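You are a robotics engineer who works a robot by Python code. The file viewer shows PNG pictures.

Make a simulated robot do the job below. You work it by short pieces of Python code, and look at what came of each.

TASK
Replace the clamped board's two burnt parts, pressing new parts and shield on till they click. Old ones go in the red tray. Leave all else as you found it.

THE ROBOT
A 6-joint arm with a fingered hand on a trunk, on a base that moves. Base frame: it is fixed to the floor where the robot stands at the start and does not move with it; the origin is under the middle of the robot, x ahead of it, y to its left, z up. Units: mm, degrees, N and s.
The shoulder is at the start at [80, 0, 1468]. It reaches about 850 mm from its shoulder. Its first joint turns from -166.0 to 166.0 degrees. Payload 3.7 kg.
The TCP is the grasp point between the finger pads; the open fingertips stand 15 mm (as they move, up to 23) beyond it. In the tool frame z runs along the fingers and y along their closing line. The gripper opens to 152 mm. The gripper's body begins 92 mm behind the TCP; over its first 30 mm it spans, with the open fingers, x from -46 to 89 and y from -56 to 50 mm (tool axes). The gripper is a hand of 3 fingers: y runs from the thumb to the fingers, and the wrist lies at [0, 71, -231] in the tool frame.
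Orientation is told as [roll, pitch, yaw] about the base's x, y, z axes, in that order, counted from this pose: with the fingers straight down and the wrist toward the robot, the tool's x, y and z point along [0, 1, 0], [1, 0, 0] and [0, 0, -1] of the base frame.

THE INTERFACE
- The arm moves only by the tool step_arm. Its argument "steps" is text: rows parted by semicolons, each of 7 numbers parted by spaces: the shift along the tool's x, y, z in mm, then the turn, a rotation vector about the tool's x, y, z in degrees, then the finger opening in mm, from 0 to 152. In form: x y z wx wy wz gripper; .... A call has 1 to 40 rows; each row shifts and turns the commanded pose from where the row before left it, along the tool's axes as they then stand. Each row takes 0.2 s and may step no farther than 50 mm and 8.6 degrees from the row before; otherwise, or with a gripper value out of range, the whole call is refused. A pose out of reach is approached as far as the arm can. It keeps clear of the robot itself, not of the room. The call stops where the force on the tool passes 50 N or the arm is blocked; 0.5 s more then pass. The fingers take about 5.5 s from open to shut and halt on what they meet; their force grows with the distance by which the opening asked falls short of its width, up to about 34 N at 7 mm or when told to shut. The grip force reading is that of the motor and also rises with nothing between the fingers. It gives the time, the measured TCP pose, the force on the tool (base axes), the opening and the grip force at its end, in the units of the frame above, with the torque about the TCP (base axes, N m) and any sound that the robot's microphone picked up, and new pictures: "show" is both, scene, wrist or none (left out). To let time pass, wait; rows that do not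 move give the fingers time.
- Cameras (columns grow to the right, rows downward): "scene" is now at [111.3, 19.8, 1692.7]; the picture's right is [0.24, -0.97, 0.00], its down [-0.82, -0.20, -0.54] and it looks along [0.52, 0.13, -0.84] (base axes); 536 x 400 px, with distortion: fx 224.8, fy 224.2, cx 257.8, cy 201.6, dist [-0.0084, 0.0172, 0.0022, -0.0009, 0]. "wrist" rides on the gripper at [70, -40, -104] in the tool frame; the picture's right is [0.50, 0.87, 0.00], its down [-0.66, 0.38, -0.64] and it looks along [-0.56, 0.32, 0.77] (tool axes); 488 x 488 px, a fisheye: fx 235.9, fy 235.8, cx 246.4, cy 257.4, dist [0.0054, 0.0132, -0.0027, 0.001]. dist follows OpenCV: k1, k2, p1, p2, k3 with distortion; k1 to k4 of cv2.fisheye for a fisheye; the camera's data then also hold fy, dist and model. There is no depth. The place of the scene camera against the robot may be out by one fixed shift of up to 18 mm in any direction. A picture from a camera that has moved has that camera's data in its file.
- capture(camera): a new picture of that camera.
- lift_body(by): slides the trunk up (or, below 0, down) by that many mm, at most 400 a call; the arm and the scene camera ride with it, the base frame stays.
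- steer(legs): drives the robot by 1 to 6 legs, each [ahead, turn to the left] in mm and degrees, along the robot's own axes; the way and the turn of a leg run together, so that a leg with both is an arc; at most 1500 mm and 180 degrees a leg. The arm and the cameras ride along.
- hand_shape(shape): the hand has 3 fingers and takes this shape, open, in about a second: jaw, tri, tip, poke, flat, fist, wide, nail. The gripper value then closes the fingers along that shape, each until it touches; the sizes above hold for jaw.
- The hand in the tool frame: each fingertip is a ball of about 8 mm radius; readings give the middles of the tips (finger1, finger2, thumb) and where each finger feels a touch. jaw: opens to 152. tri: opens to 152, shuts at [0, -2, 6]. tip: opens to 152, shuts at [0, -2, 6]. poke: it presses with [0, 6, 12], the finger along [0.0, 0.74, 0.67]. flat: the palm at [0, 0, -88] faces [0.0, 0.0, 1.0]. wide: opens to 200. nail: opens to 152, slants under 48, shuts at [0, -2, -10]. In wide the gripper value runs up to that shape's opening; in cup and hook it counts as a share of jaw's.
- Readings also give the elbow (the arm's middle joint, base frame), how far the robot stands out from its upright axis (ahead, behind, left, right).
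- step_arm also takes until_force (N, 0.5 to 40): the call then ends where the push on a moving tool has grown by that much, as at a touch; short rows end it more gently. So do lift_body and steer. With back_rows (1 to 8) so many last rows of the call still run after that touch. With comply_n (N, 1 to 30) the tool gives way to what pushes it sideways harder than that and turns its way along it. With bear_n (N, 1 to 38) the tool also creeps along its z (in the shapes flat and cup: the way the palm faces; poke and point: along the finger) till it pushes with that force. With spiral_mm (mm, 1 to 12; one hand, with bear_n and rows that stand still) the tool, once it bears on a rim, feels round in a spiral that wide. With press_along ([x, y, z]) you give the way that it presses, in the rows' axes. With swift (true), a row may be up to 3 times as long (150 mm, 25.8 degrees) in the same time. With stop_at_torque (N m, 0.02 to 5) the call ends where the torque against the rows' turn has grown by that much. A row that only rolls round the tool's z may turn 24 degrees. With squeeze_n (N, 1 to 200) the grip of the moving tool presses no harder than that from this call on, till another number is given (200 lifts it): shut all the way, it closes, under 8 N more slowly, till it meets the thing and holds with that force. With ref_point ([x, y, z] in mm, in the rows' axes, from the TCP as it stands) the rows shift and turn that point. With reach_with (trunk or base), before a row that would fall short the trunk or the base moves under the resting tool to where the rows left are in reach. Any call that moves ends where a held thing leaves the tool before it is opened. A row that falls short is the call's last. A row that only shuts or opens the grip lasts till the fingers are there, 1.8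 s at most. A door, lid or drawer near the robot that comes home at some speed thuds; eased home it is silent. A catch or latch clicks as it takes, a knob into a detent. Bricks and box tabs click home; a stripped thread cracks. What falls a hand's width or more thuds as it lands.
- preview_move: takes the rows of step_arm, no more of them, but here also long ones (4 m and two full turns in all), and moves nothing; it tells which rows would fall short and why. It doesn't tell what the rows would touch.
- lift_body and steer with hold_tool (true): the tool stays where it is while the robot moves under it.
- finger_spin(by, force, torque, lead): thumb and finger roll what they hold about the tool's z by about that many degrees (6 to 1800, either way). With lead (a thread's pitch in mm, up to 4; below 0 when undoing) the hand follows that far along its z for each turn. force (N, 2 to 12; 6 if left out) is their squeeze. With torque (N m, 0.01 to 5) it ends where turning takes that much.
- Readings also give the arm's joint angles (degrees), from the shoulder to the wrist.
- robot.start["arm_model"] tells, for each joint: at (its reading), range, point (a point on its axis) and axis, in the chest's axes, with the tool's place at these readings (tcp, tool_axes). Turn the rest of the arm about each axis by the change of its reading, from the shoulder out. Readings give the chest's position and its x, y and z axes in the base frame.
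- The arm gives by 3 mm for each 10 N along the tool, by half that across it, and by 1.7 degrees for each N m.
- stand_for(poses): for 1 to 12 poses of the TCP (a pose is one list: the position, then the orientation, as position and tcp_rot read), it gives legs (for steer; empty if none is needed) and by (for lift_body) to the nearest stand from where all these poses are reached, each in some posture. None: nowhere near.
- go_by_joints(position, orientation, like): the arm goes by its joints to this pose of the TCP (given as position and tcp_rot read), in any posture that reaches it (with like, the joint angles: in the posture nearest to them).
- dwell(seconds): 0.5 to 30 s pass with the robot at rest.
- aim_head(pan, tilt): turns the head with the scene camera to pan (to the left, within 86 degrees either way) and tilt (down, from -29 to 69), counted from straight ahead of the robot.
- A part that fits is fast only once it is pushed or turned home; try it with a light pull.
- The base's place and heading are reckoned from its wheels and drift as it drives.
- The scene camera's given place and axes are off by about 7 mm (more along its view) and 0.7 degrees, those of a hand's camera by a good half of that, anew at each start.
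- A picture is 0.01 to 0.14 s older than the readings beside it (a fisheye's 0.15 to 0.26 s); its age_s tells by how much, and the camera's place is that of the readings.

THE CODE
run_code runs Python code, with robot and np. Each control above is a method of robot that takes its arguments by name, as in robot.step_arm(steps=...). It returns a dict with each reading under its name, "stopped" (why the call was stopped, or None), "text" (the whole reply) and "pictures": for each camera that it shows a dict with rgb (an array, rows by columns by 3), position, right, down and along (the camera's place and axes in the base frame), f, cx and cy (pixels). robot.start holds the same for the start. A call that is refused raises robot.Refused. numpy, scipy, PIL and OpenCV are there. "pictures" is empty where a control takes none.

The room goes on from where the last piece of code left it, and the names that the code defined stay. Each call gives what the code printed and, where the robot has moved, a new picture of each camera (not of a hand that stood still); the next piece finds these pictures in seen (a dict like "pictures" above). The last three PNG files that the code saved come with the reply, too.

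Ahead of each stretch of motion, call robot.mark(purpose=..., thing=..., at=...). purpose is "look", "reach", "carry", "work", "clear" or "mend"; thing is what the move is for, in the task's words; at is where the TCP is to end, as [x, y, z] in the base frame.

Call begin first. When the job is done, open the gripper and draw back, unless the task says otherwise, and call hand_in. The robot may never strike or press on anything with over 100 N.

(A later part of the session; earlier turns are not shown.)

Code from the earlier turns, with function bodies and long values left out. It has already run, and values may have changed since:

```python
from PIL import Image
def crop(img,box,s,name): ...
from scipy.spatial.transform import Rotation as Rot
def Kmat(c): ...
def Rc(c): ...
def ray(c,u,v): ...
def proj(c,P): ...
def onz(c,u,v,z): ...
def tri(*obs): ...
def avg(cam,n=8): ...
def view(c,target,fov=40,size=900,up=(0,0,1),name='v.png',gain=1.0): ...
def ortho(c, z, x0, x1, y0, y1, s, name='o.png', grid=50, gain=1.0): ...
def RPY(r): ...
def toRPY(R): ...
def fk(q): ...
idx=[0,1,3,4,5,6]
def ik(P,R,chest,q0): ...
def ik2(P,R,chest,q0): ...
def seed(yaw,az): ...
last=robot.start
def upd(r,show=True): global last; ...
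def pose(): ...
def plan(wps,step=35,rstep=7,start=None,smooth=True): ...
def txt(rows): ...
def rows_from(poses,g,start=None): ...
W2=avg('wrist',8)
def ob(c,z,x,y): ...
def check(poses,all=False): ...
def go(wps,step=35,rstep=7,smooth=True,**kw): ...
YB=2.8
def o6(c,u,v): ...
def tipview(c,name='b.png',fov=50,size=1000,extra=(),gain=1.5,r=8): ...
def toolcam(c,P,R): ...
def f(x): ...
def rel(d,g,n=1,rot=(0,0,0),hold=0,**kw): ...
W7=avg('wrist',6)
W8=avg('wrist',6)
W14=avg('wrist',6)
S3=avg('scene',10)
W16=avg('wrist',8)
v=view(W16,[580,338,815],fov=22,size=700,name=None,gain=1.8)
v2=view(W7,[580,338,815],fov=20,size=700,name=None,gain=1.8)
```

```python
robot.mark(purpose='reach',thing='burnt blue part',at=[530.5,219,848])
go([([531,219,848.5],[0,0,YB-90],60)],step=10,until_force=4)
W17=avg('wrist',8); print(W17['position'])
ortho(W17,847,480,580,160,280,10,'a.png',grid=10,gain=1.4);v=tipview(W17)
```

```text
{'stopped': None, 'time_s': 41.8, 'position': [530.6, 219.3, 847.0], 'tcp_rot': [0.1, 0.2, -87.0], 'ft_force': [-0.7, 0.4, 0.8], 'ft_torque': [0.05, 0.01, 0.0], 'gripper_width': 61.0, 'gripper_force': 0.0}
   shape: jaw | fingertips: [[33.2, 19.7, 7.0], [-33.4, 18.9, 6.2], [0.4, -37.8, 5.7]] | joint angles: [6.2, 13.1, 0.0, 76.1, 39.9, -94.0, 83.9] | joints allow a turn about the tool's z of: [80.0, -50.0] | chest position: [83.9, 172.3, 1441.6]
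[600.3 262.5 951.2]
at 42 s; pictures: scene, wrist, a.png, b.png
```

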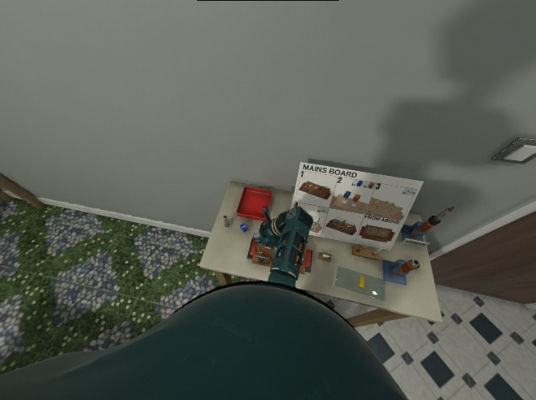

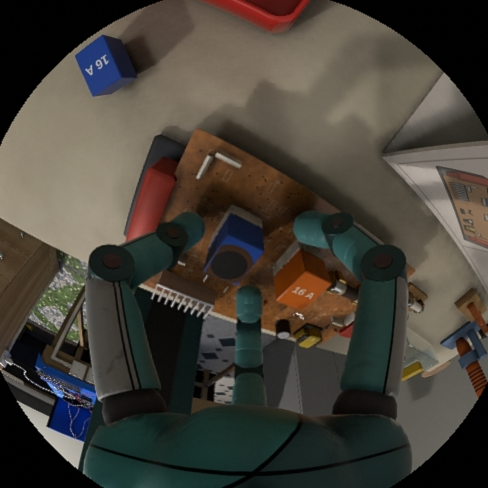

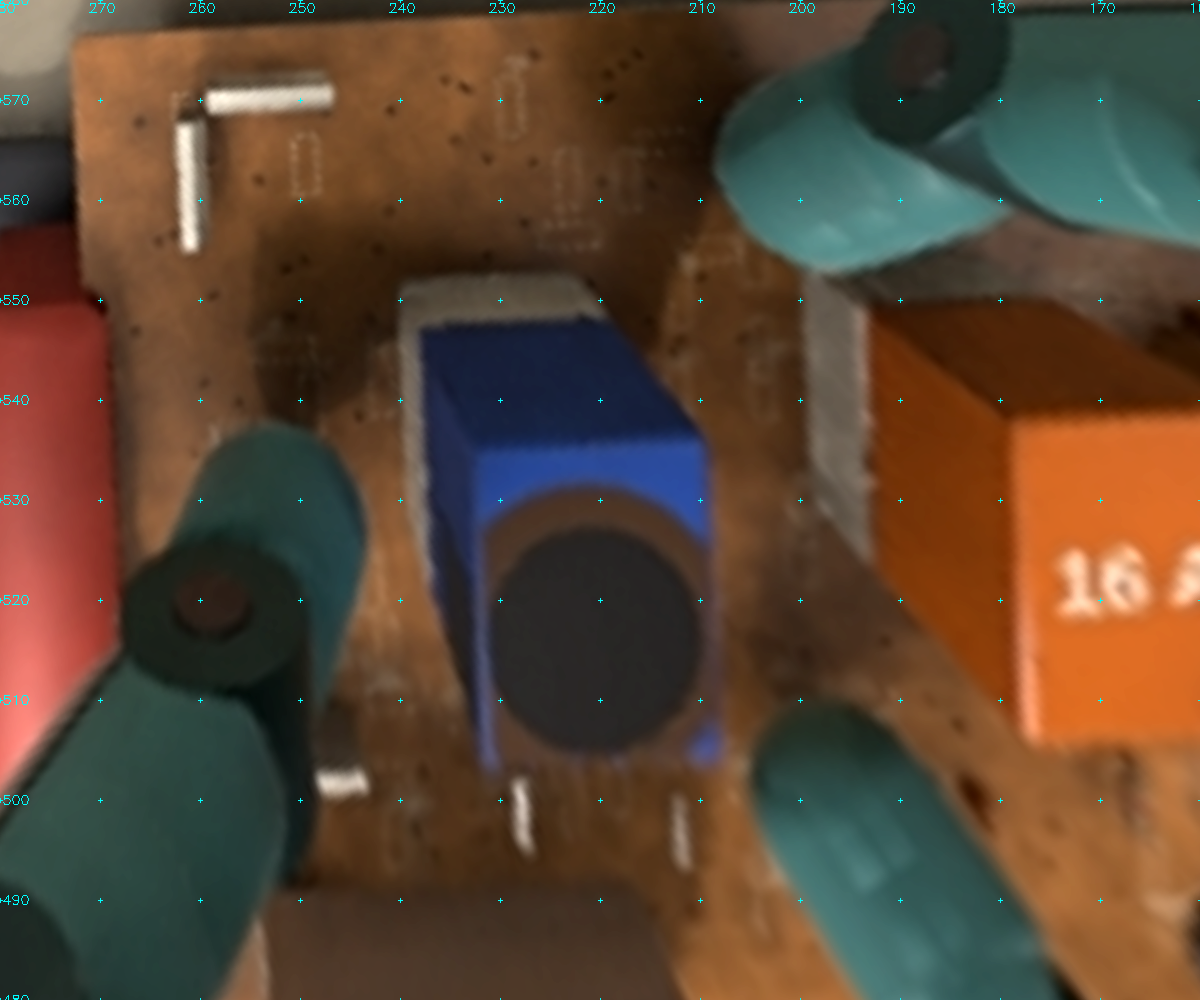

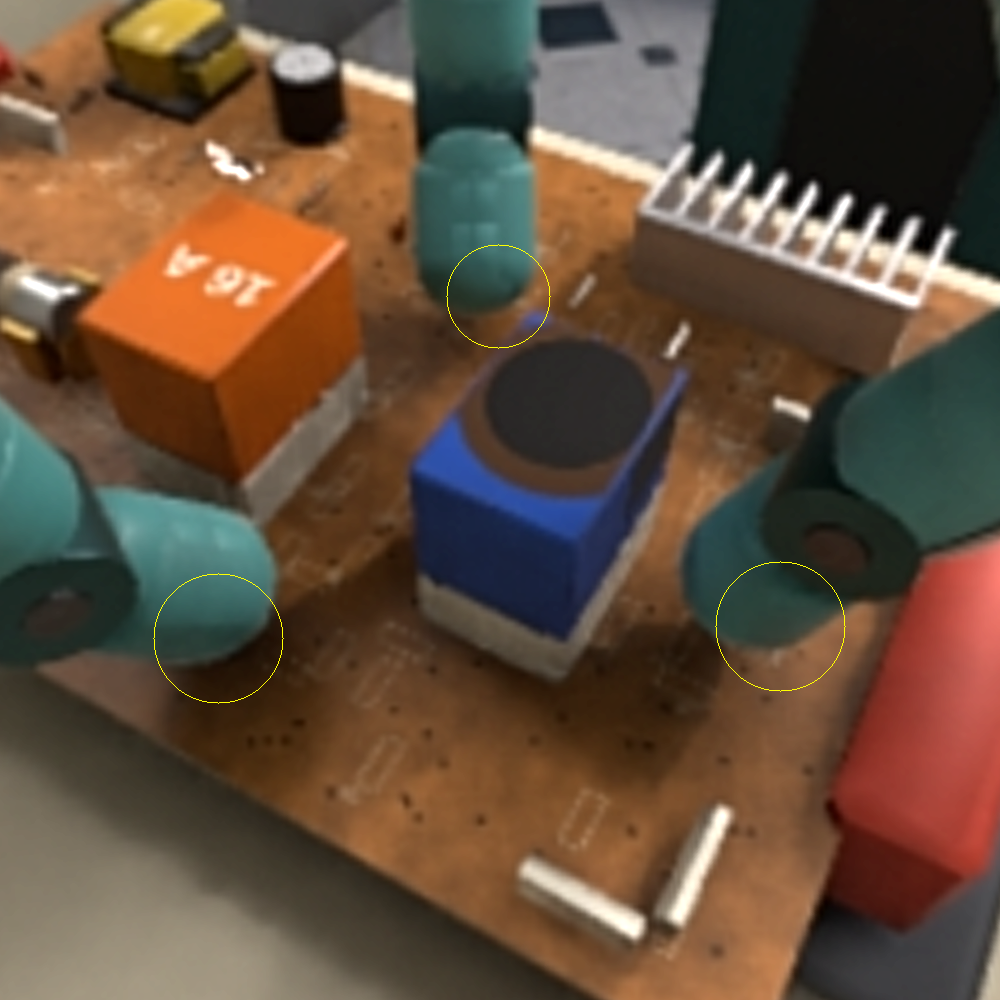

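```python
P,R=pose(); d=R.T@np.array([-2.3,-2.3,0])
upd(robot.step_arm(steps=txt([np.r_[d,0,0,0,52],[0]*7,[0]*7,[0]*7]),squeeze_n=26))
W18=avg('wrist',8); print(W18['position']); v=tipview(W18)
ortho(W18,847,480,580,160,280,10,'a.png',grid=10,gain=1.4);
```

```text
{'stopped': None, 'time_s': 46.1, 'position': [529.4, 218.9, 846.6], 'tcp_rot': [0.1, 0.3, -87.0], 'ft_force': [0.2, 3.6, -0.4], 'ft_torque': [0.0, 0.01, -0.02], 'gripper_width': 20.2, 'gripper_force': 26.4}
   mean force: [0.16, 3.05, 0.12] | shape: jaw | fingertips: [[4.5, 2.6, 7.8], [-4.4, 2.6, 6.0], [-0.2, -28.8, 5.2]] | touch: [-, -, [-0.3, -24.8, 5.3]] | joint angles: [6.5, 12.6, 0.0, 76.7, 40.0, -94.3, 83.7] | joints allow a turn about the tool's z of: [80.0, -40.0] | chest position: [84.0, 173.1, 1441.6]
[597.2 261.7 951.2]
at 46 s; pictures: scene, wrist, b.png, a.png
```

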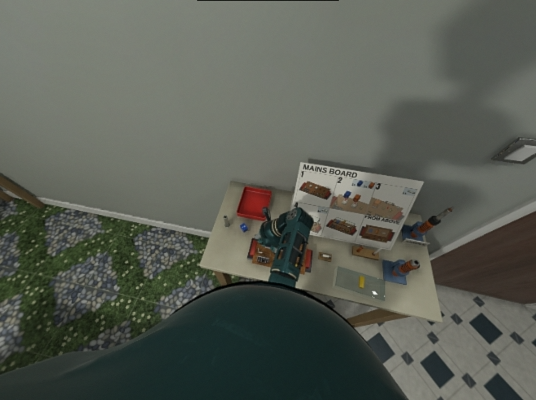

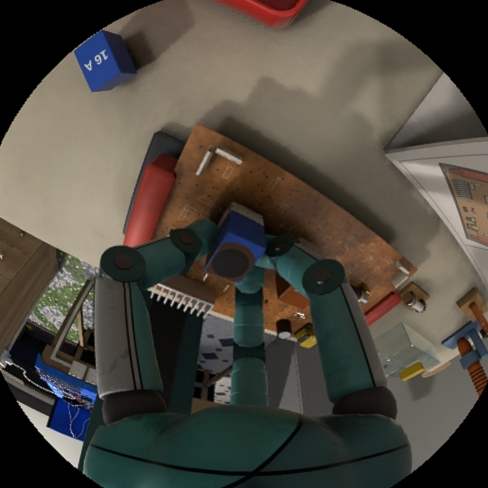

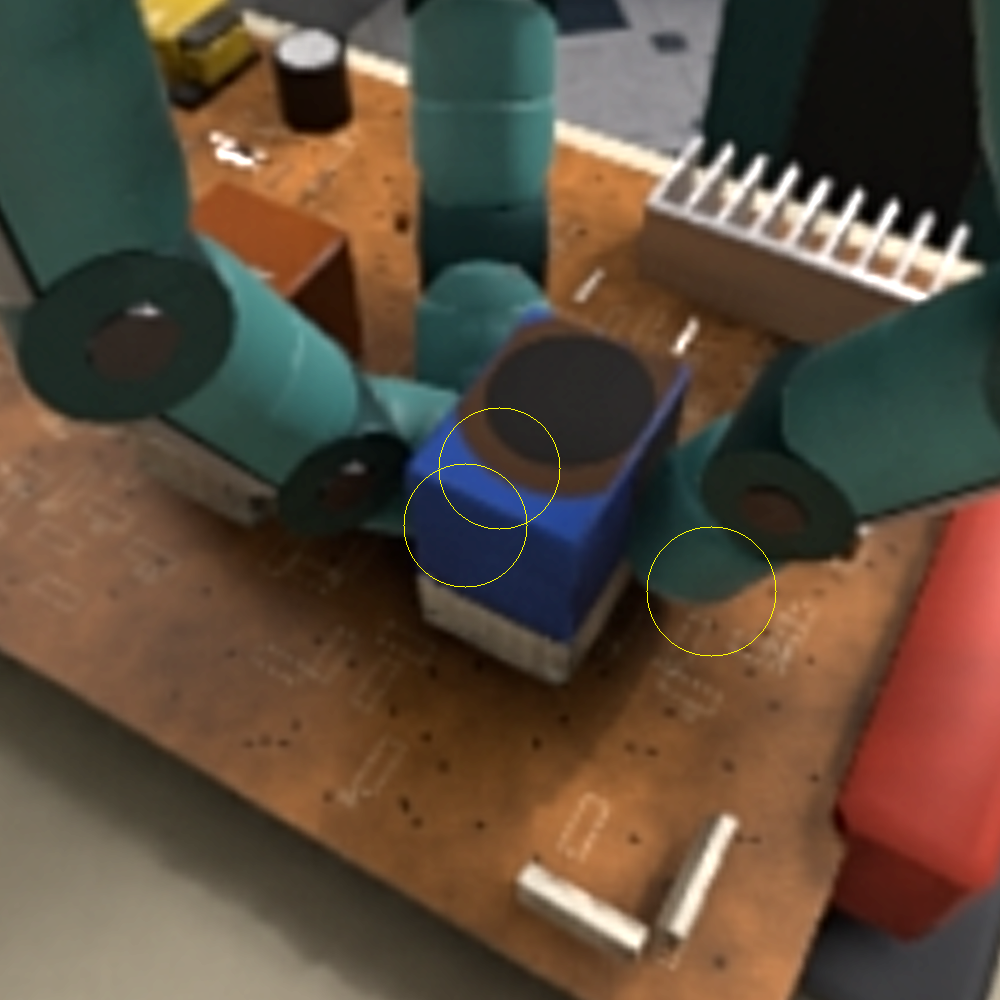

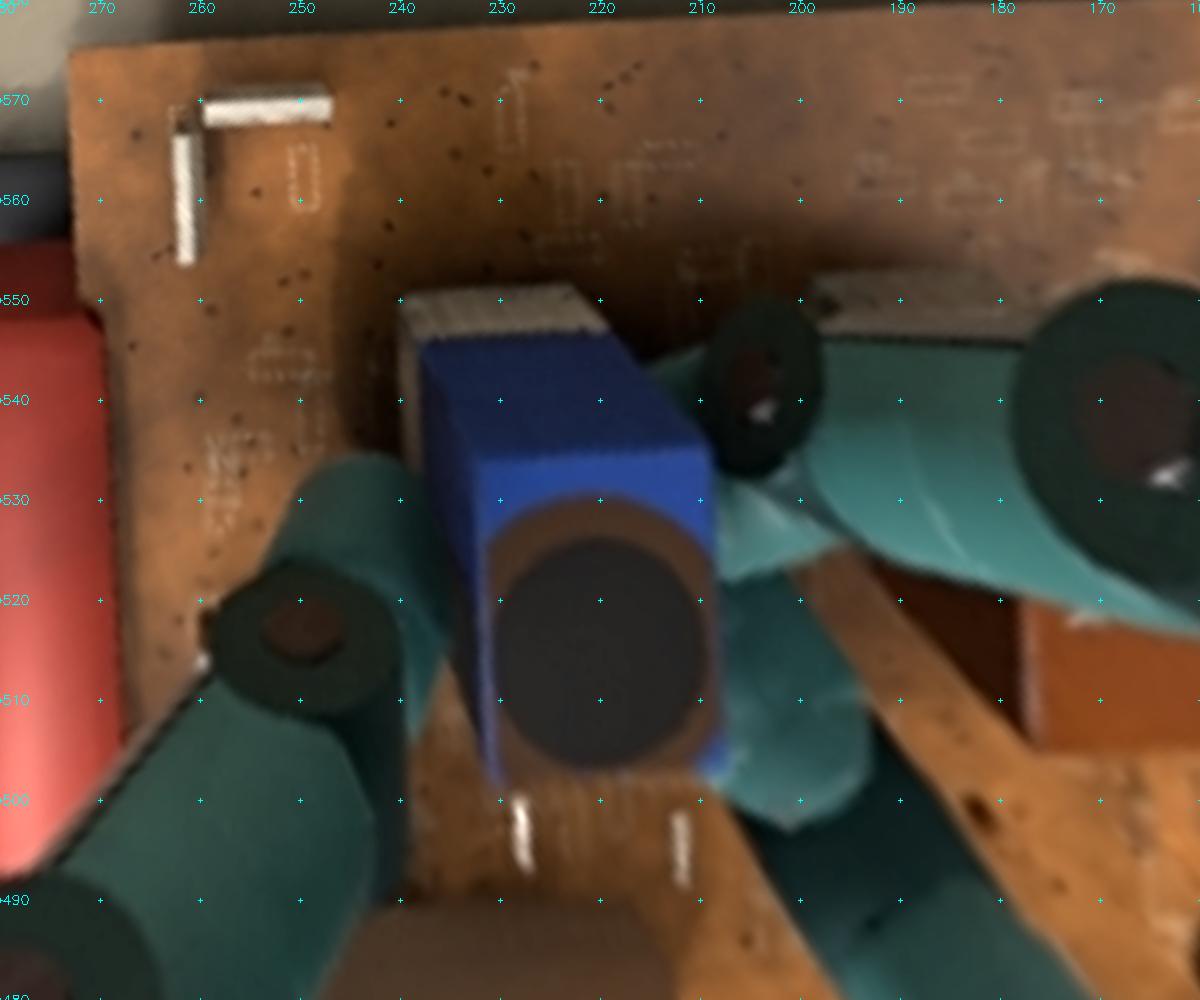

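```python
rel([0,2.5,0],0,n=1,hold=3)
W19=avg('wrist',8); print(W19['position']); v=tipview(W19)
```

```text
{'stopped': None, 'time_s': 47.0, 'position': [529.4, 219.1, 846.6], 'tcp_rot': [0.1, 0.1, -87.1], 'ft_force': [0.5, -1.0, -0.6], 'ft_torque': [-0.03, -0.01, -0.02], 'gripper_width': 20.0, 'gripper_force': 25.4}
   mean force: [0.11, -0.52, 0.48] | shape: jaw | fingertips: [[4.9, 3.0, 6.8], [-4.4, 2.6, 6.0], [0.0, -28.3, 4.4]] | touch: [-, -, [-0.1, -23.6, 4.8]] | joint angles: [6.3, 12.5, 0.0, 76.9, 39.9, -94.1, 84.0] | joints allow a turn about the tool's z of: [80.0, -50.0] | chest position: [84.0, 172.2, 1441.6]
[597.2 262.  951.1]
at 47 s; pictures: scene, wrist, b.png
```

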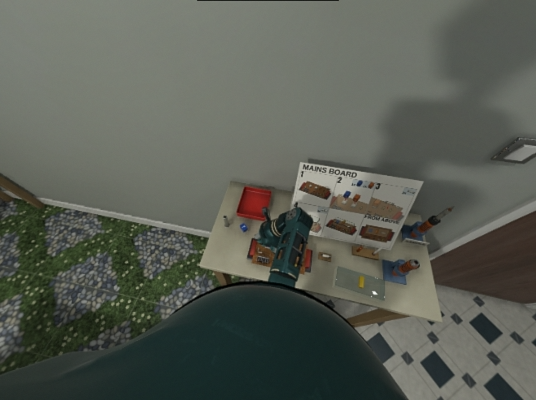

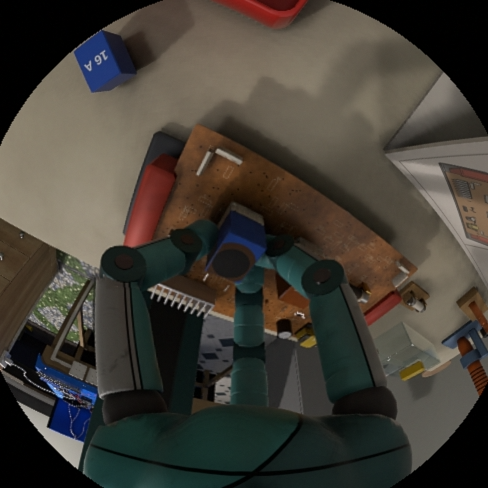

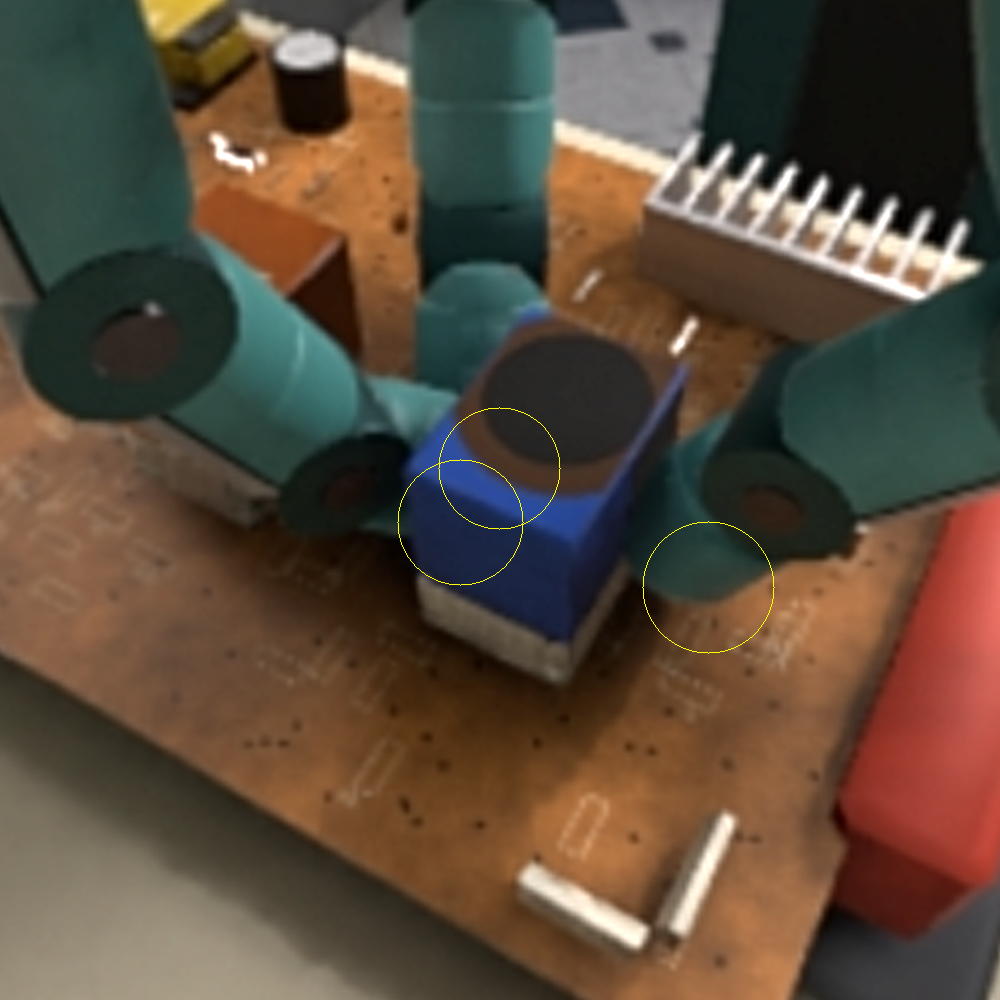

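```python
RL_grasp=dict(last)
robot.mark(purpose='work',thing='burnt blue part',at=[529.4,219,872])
rel([0,0,24],0,n=9)
W20=avg('wrist',8); print(W20['position']); v=tipview(W20)
```

```text
{'stopped': None, 'time_s': 49.1, 'position': [526.7, 218.3, 872.6], 'tcp_rot': [0.1, 0.1, -86.7], 'ft_force': [0.3, -0.8, -0.8], 'ft_torque': [-0.03, -0.03, 0.01], 'gripper_width': 19.6, 'gripper_force': 25.8}
   shape: jaw | fingertips: [[4.9, 3.0, 6.8], [-4.4, 2.6, 6.0], [0.4, -28.8, 5.2]] | touch: [-, -, [-0.3, -24.1, 5.3]] | joint angles: [6.2, 12.1, 0.0, 82.8, 40.2, -98.7, 87.4] | joints allow a turn about the tool's z of: [80.0, -30.0] | chest position: [84.1, 172.3, 1441.6] | heard: pop
[596.4 262.1 976. ]
at 49 s; pictures: scene, wrist, b.png
```

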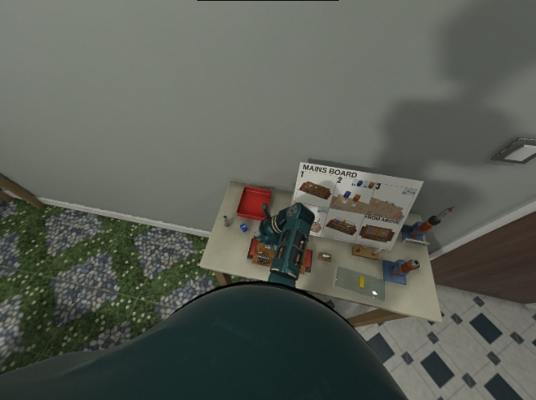

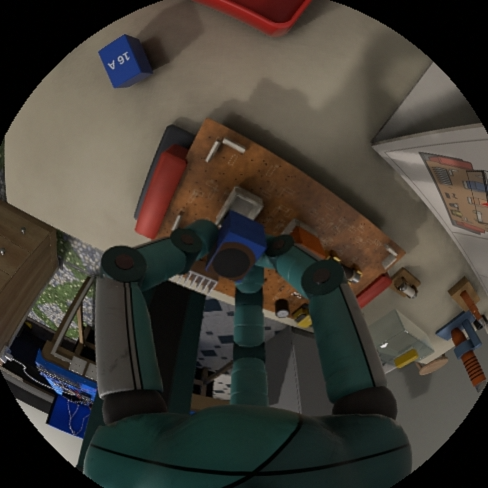

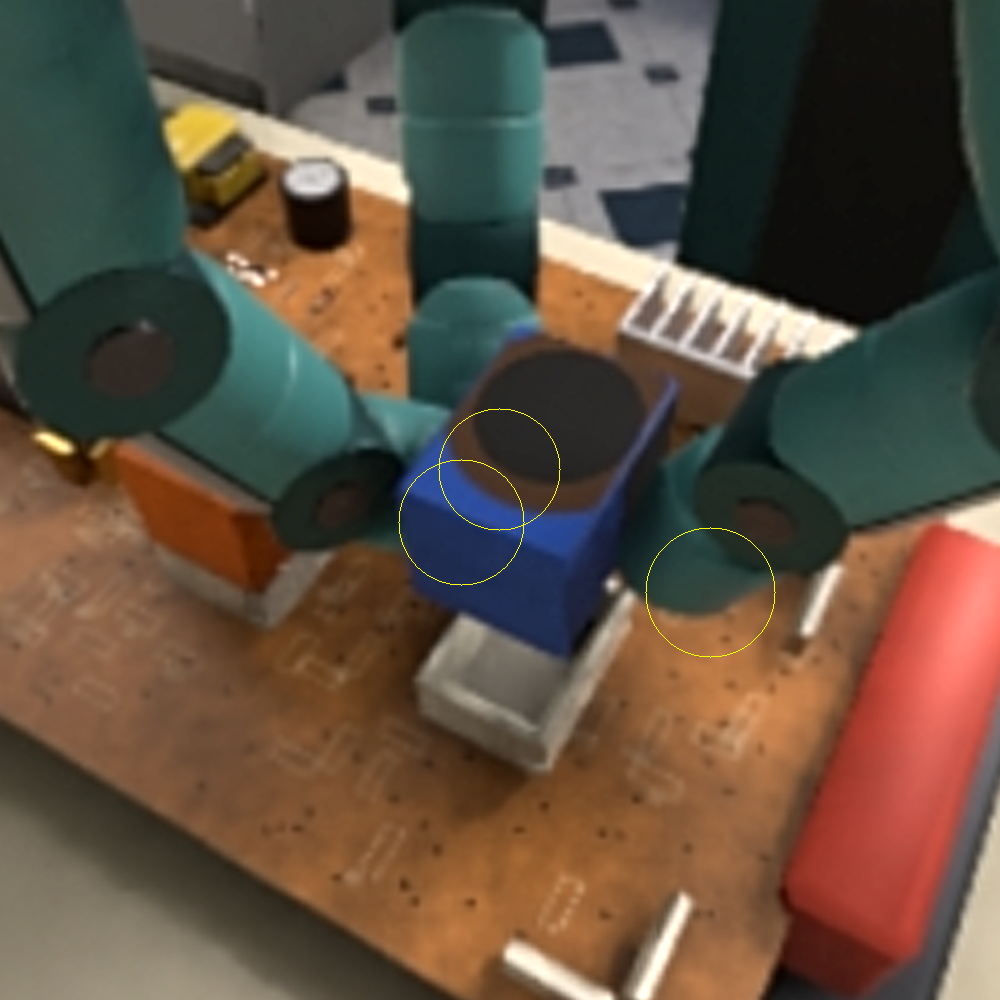

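```python
ortho(S3,833,590,810,230,470,4,'a.png',grid=20)
a=ortho(W16,833,600,700,230,370,5,None,grid=20,gain=1.4);b=ortho(W2,833,600,700,230,370,5,None,grid=20,gain=1.4);c=ortho(W17,833,600,700,230,370,5,None,grid=20,gain=1.4)
Image.fromarray(np.hstack([a,b,c])).save('b.png')
def reach(P,rpy,q=None):
    Rz=Rot.from_euler('z',-1.9,degrees=True).as_matrix(); Pl=Rz@(np.array(P)-np.array(last['chest position'])); az=np.degrees(np.arctan2(Pl[1],Pl[0]-80))
    q,e=ik2(Pl,Rz@RPY(rpy),np.zeros(3),seed(rpy[2],az) if q is None else q); print('    ',P,rpy,q[idx].round(),round(e))
for P in ([680,335,826],[690,335,826],[680,320,826]):
    for rpy in ([0,0,-140],[0,0,-150],[12,0,-95],[15,0,-85]): reach(P,rpy)
reach([590,335,822],[0,0,-36]);reach([533,130,840],[0,0,3]);reach([549,2,822],[0,0,3])
```

```text
[680, 335, 826] [0, 0, -140] [-12.  45.  13.  39. -26. 123.] 4
     [680, 335, 826] [0, 0, -150] [-13.  45.  13.  27. -21. 143.] 1
     [680, 335, 826] [12, 0, -95] [-10.  44.  13.  52. -46.  69.] 4
     [680, 335, 826] [15, 0, -85] [ -9.  44.  13.  52. -51.  58.] 5
     [690, 335, 826] [0, 0, -140] [-12.  45.  13.  40. -26. 122.] 10
     [690, 335, 826] [0, 0, -150] [-13.  45.  13.  28. -21. 142.] 8
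     [690, 335, 826] [12, 0, -95] [-10.  45.  13.  52. -46.  68.] 10
     [690, 335, 826] [15, 0, -85] [ -9.  44.  13.  52. -51.  58.] 11
     [680, 320, 826] [0, 0, -140] [-10.  45.  13.  41. -27. 121.] 2
     [680, 320, 826] [0, 0, -150] [-12.  41.  21.  25. -26. 145.] 0
     [680, 320, 826] [12, 0, -95] [ -8.  44.  13.  52. -48.  68.] 2
     [680, 320, 826] [15, 0, -85] [ -7.  44.  13.  52. -53.  57.] 3
     [590, 335, 822] [0, 0, -36] [-12.  45.  13.  29. -84.  40.] 17
     [533, 130, 840] [0, 0, 3] [   7.   31.   44.   -6. -115.   -9.] 8
     [549, 2, 822] [0, 0, 3] [ 22.  45.  14. -15. -94. -20.] 10
at 49 s; pictures: a.png
```

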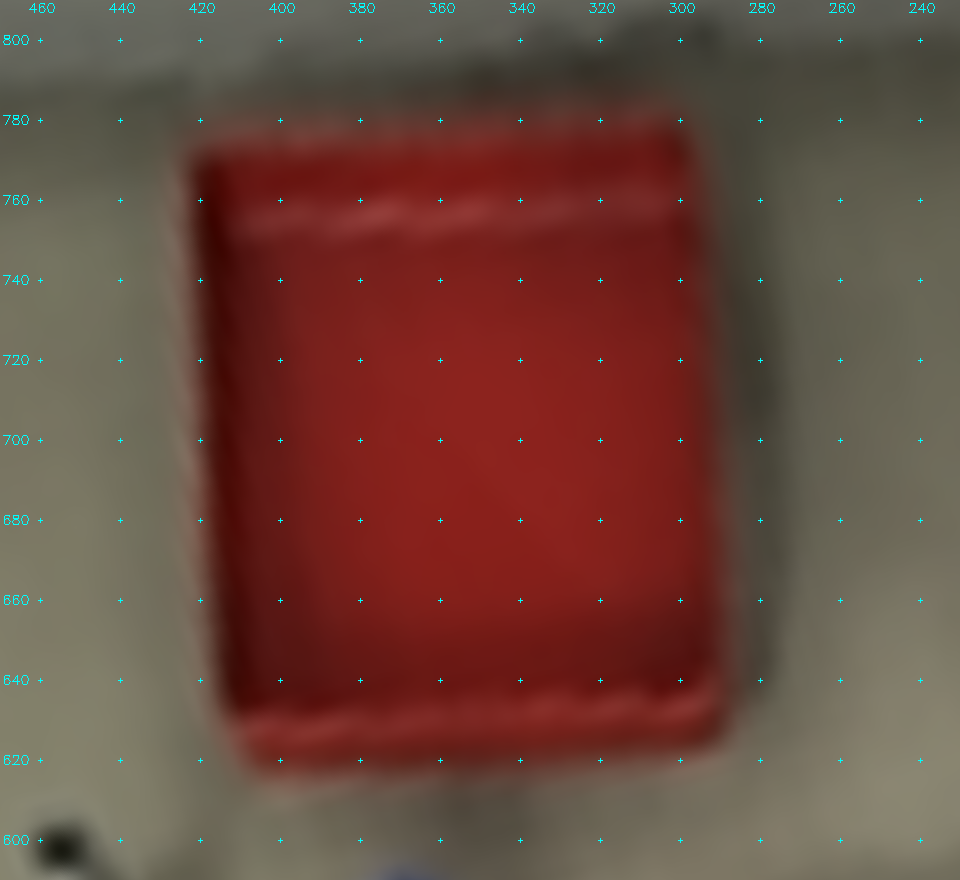

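```python
Image.fromarray(np.hstack([a,c])).save('b.png')
for P in ([685,335,873],[690,325,873],[680,320,873]):
    for rpy in ([0,0,-125],[8,0,-100],[10,0,-90]): reach(P,rpy)
reach([590,335,822+47],[0,0,-36]);reach([592,330,860+47],[0,0,-36]);reach([530,219,880+47],[0,0,-87])
```

```text
[685, 335, 873] [0, 0, -125] [-10.  40.  35.  35. -50. 120.] 0
     [685, 335, 873] [8, 0, -100] [ -9.  39.  38.  40. -60.  93.] 0
     [685, 335, 873] [10, 0, -90] [ -9.  40.  35.  42. -64.  81.] 0
     [690, 325, 873] [0, 0, -125] [ -9.  41.  33.  36. -49. 118.] 0
     [690, 325, 873] [8, 0, -100] [ -8.  40.  35.  41. -60.  91.] 0
     [690, 325, 873] [10, 0, -90] [ -7.  41.  32.  43. -64.  79.] 0
     [680, 320, 873] [0, 0, -125] [ -8.  37.  41.  34. -53. 120.] 0
     [680, 320, 873] [8, 0, -100] [ -8.  36.  43.  40. -63.  93.] 0
     [680, 320, 873] [10, 0, -90] [ -7.  37.  41.  42. -67.  82.] 0
     [590, 335, 869] [0, 0, -36] [-12.  44.  26.  30. -97.  46.] 0
     [592, 330, 907] [0, 0, -36] [ -11.   39.   46.   31. -110.   53.] 0
     [530, 219, 927] [0, 0, -87] [   6.   13.   94.   42. -107.   96.] 0
at 49 s; pictures: b.png
```

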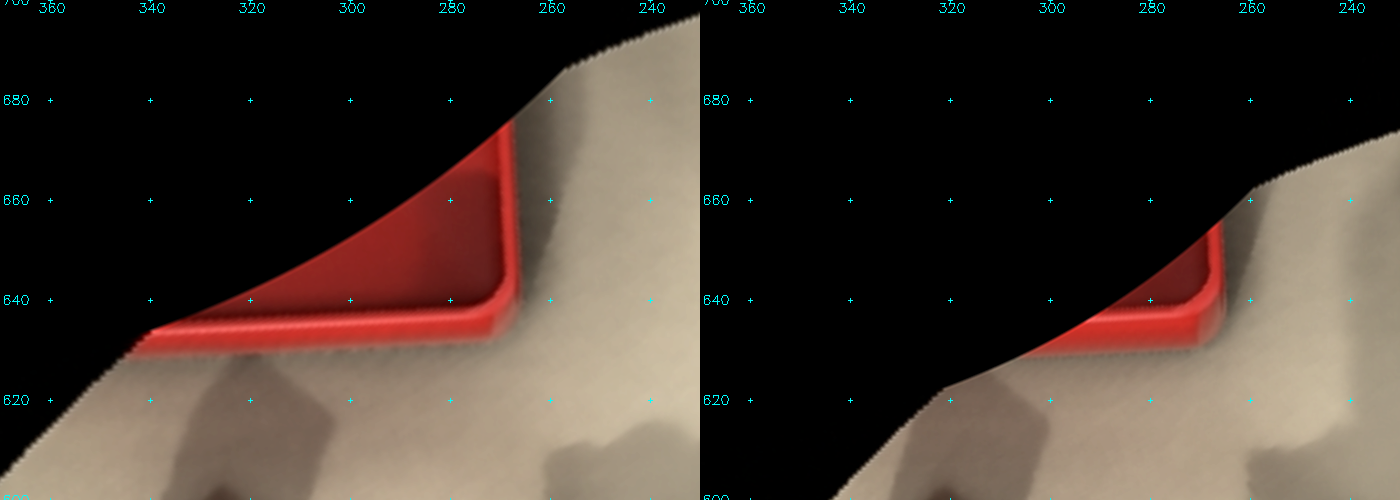

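```python
robot.mark(purpose='carry',thing='burnt blue part',at=[692,334,826])
go([([560,240,886],[0,0,-94],0),([692,334,882],[0,0,-126],0)],step=25,rstep=6)
W21=avg('wrist',8); print(W21['position'])
ortho(W21,833,480,820,180,460,3.2,'a.png',grid=20,gain=1.4)
v=view(W21,[526,225,828],fov=20,size=700,name='b.png',gain=1.5)
```

```text
{'stopped': None, 'time_s': 51.5, 'position': [693.2, 335.2, 880.2], 'tcp_rot': [-0.2, 0.0, -126.0], 'ft_force': [-0.1, -0.9, 0.4], 'ft_torque': [0.02, 0.05, 0.02], 'gripper_width': 19.6, 'gripper_force': 26.1}
   shape: jaw | fingertips: [[4.9, 3.0, 6.8], [-4.4, 2.6, 6.0], [0.4, -28.8, 5.2]] | touch: [-, -, [-0.1, -24.3, 5.3]] | joint angles: [-9.8, 42.0, 0.0, 33.3, 34.9, -49.3, 120.9] | joints allow a turn about the tool's z of: [30.0, -10.0] | chest position: [84.0, 172.7, 1441.6]
[773.8 326.  983. ]
at 52 s; pictures: scene, wrist, a.png, b.png
```

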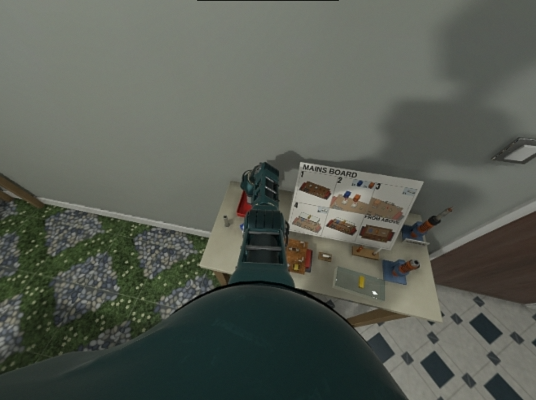

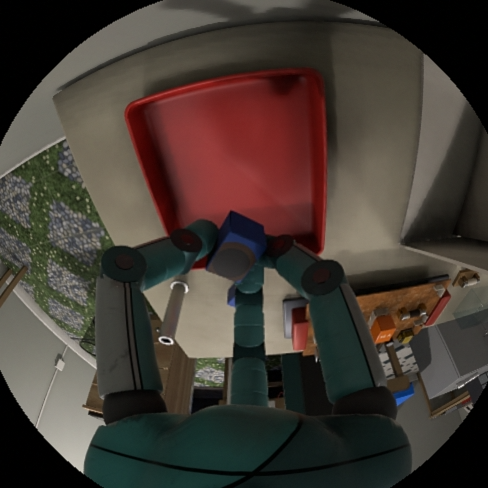

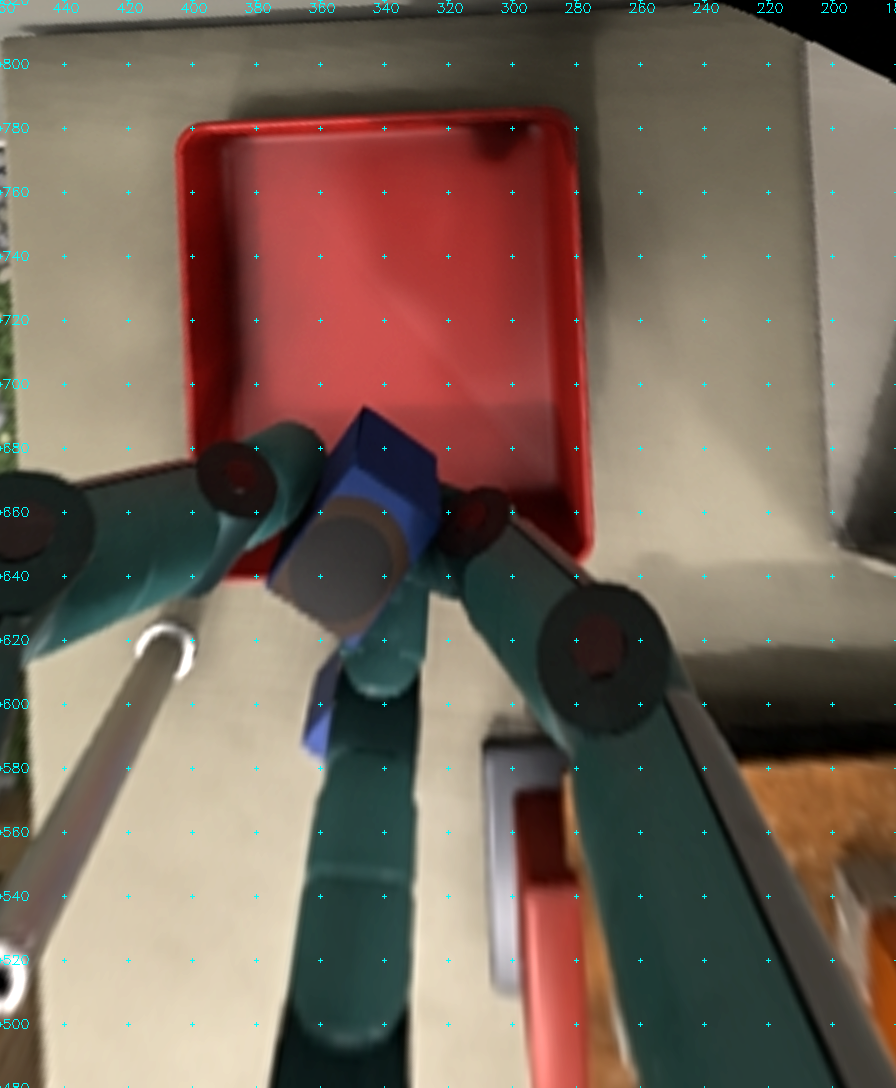

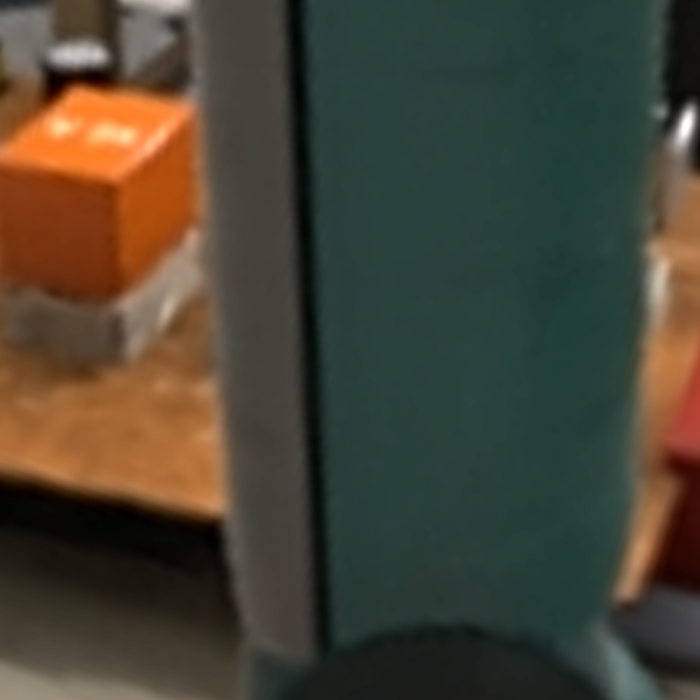

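```python
upd(robot.lift_body(by=-56,until_force=2.5))
W22=avg('wrist',8); print(W22['position'])
ortho(W22,803,560,820,220,460,4,'a.png',grid=20,gain=1.4);
```

```text
{'stopped': None, 'time_s': 55.6, 'position': [692.9, 334.9, 823.5], 'tcp_rot': [-0.2, 0.0, -125.9], 'ft_force': [-0.2, -0.3, 0.2], 'ft_torque': [0.01, 0.0, 0.0], 'gripper_width': 19.6, 'gripper_force': 26.1}
   shape: jaw | fingertips: [[4.9, 3.0, 6.8], [-4.4, 2.6, 6.0], [0.4, -28.8, 5.2]] | touch: [-, -, [0.5, -23.8, 4.4]] | joint angles: [-9.9, 42.0, 0.0, 32.9, 35.2, -49.0, 120.3] | chest position: [83.8, 173.2, 1386.9]
[773.4 326.2 926.1]
at 56 s; pictures: scene, wrist, a.png
```

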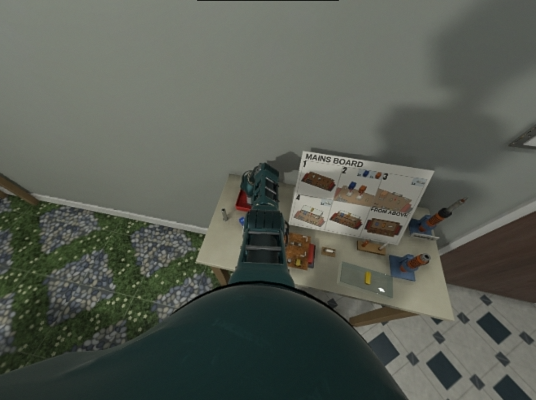

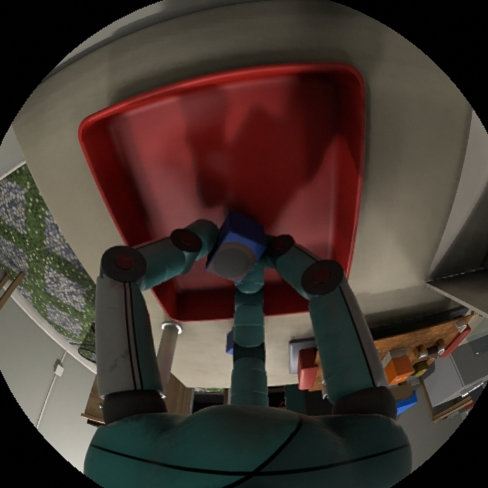

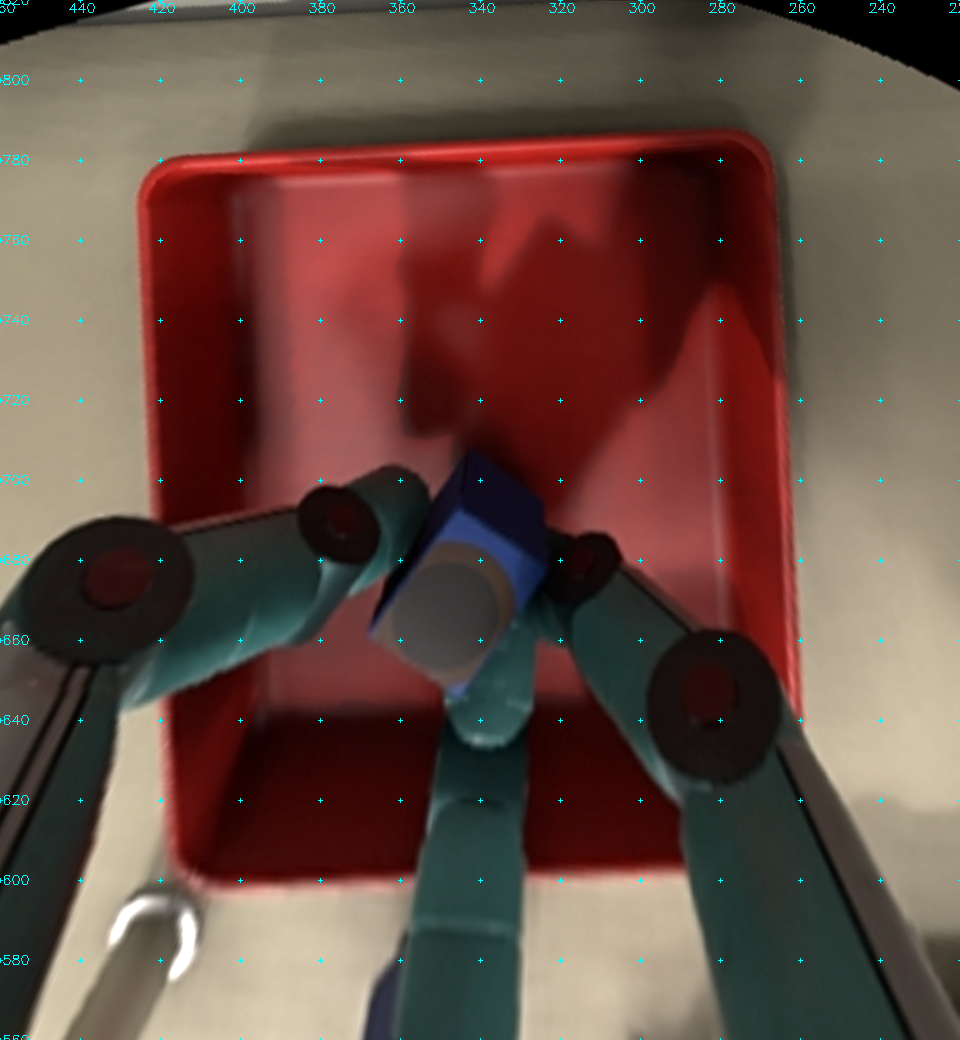

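```python
robot.mark(purpose='clear',thing='burnt blue part',at=[692,335,862])
upd(robot.step_arm(steps='0 0 1 0 0 0 0; 0 0 0 0 0 0 56'))
W23=avg('wrist',4)
robot.mark(purpose='reach',thing='new blue part',at=[592,341,822])
go([([692,336,862],[0,0,-124],60),([640,336,872],[0,0,-85],60),([592,341,860],[0,0,-38.6],60)],step=25,rstep=7)
W24=avg('wrist',8); print(W24['position'])
ortho(W24,829,480,680,180,440,6,'a.png',grid=20,gain=1.4)
v=tipview(W23)
```

```text
{'stopped': None, 'time_s': 57.9, 'position': [693.2, 334.9, 823.0], 'tcp_rot': [-0.1, 0.0, -125.9], 'ft_force': [0.1, 0.1, -0.6], 'ft_torque': [-0.04, -0.01, 0.05], 'gripper_width': 55.6, 'gripper_force': 0.0}
   shape: jaw | fingertips: [[31.7, 18.6, 6.3], [-30.5, 17.6, 6.3], [0.1, -36.2, 6.3]] | joint angles: [-9.9, 42.2, 0.0, 32.4, 35.4, -48.7, 120.1] | joints allow a turn about the tool's z of: [30.0, -10.0] | chest position: [83.8, 173.1, 1386.8]
{'stopped': None, 'time_s': 61.4, 'position': [591.9, 340.6, 861.7], 'tcp_rot': [-0.1, -0.3, -38.8], 'ft_force': [0.4, -0.2, 0.1], 'ft_torque': [0.02, 0.01, 0.02], 'gripper_width': 59.4, 'gripper_force': 0.1}
   shape: jaw | fingertips: [[33.3, 19.5, 6.4], [-32.7, 19.0, 6.0], [-0.2, -37.8, 6.0]] | joint angles: [-12.3, 38.3, 0.0, 48.8, 33.0, -110.4, 58.3] | joints allow a turn about the tool's z of: [110.0, -230.0] | chest position: [83.7, 173.1, 1386.9]
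[604.9 421.5 964.2]
at 61 s; pictures: scene, wrist, a.png, b.png
```

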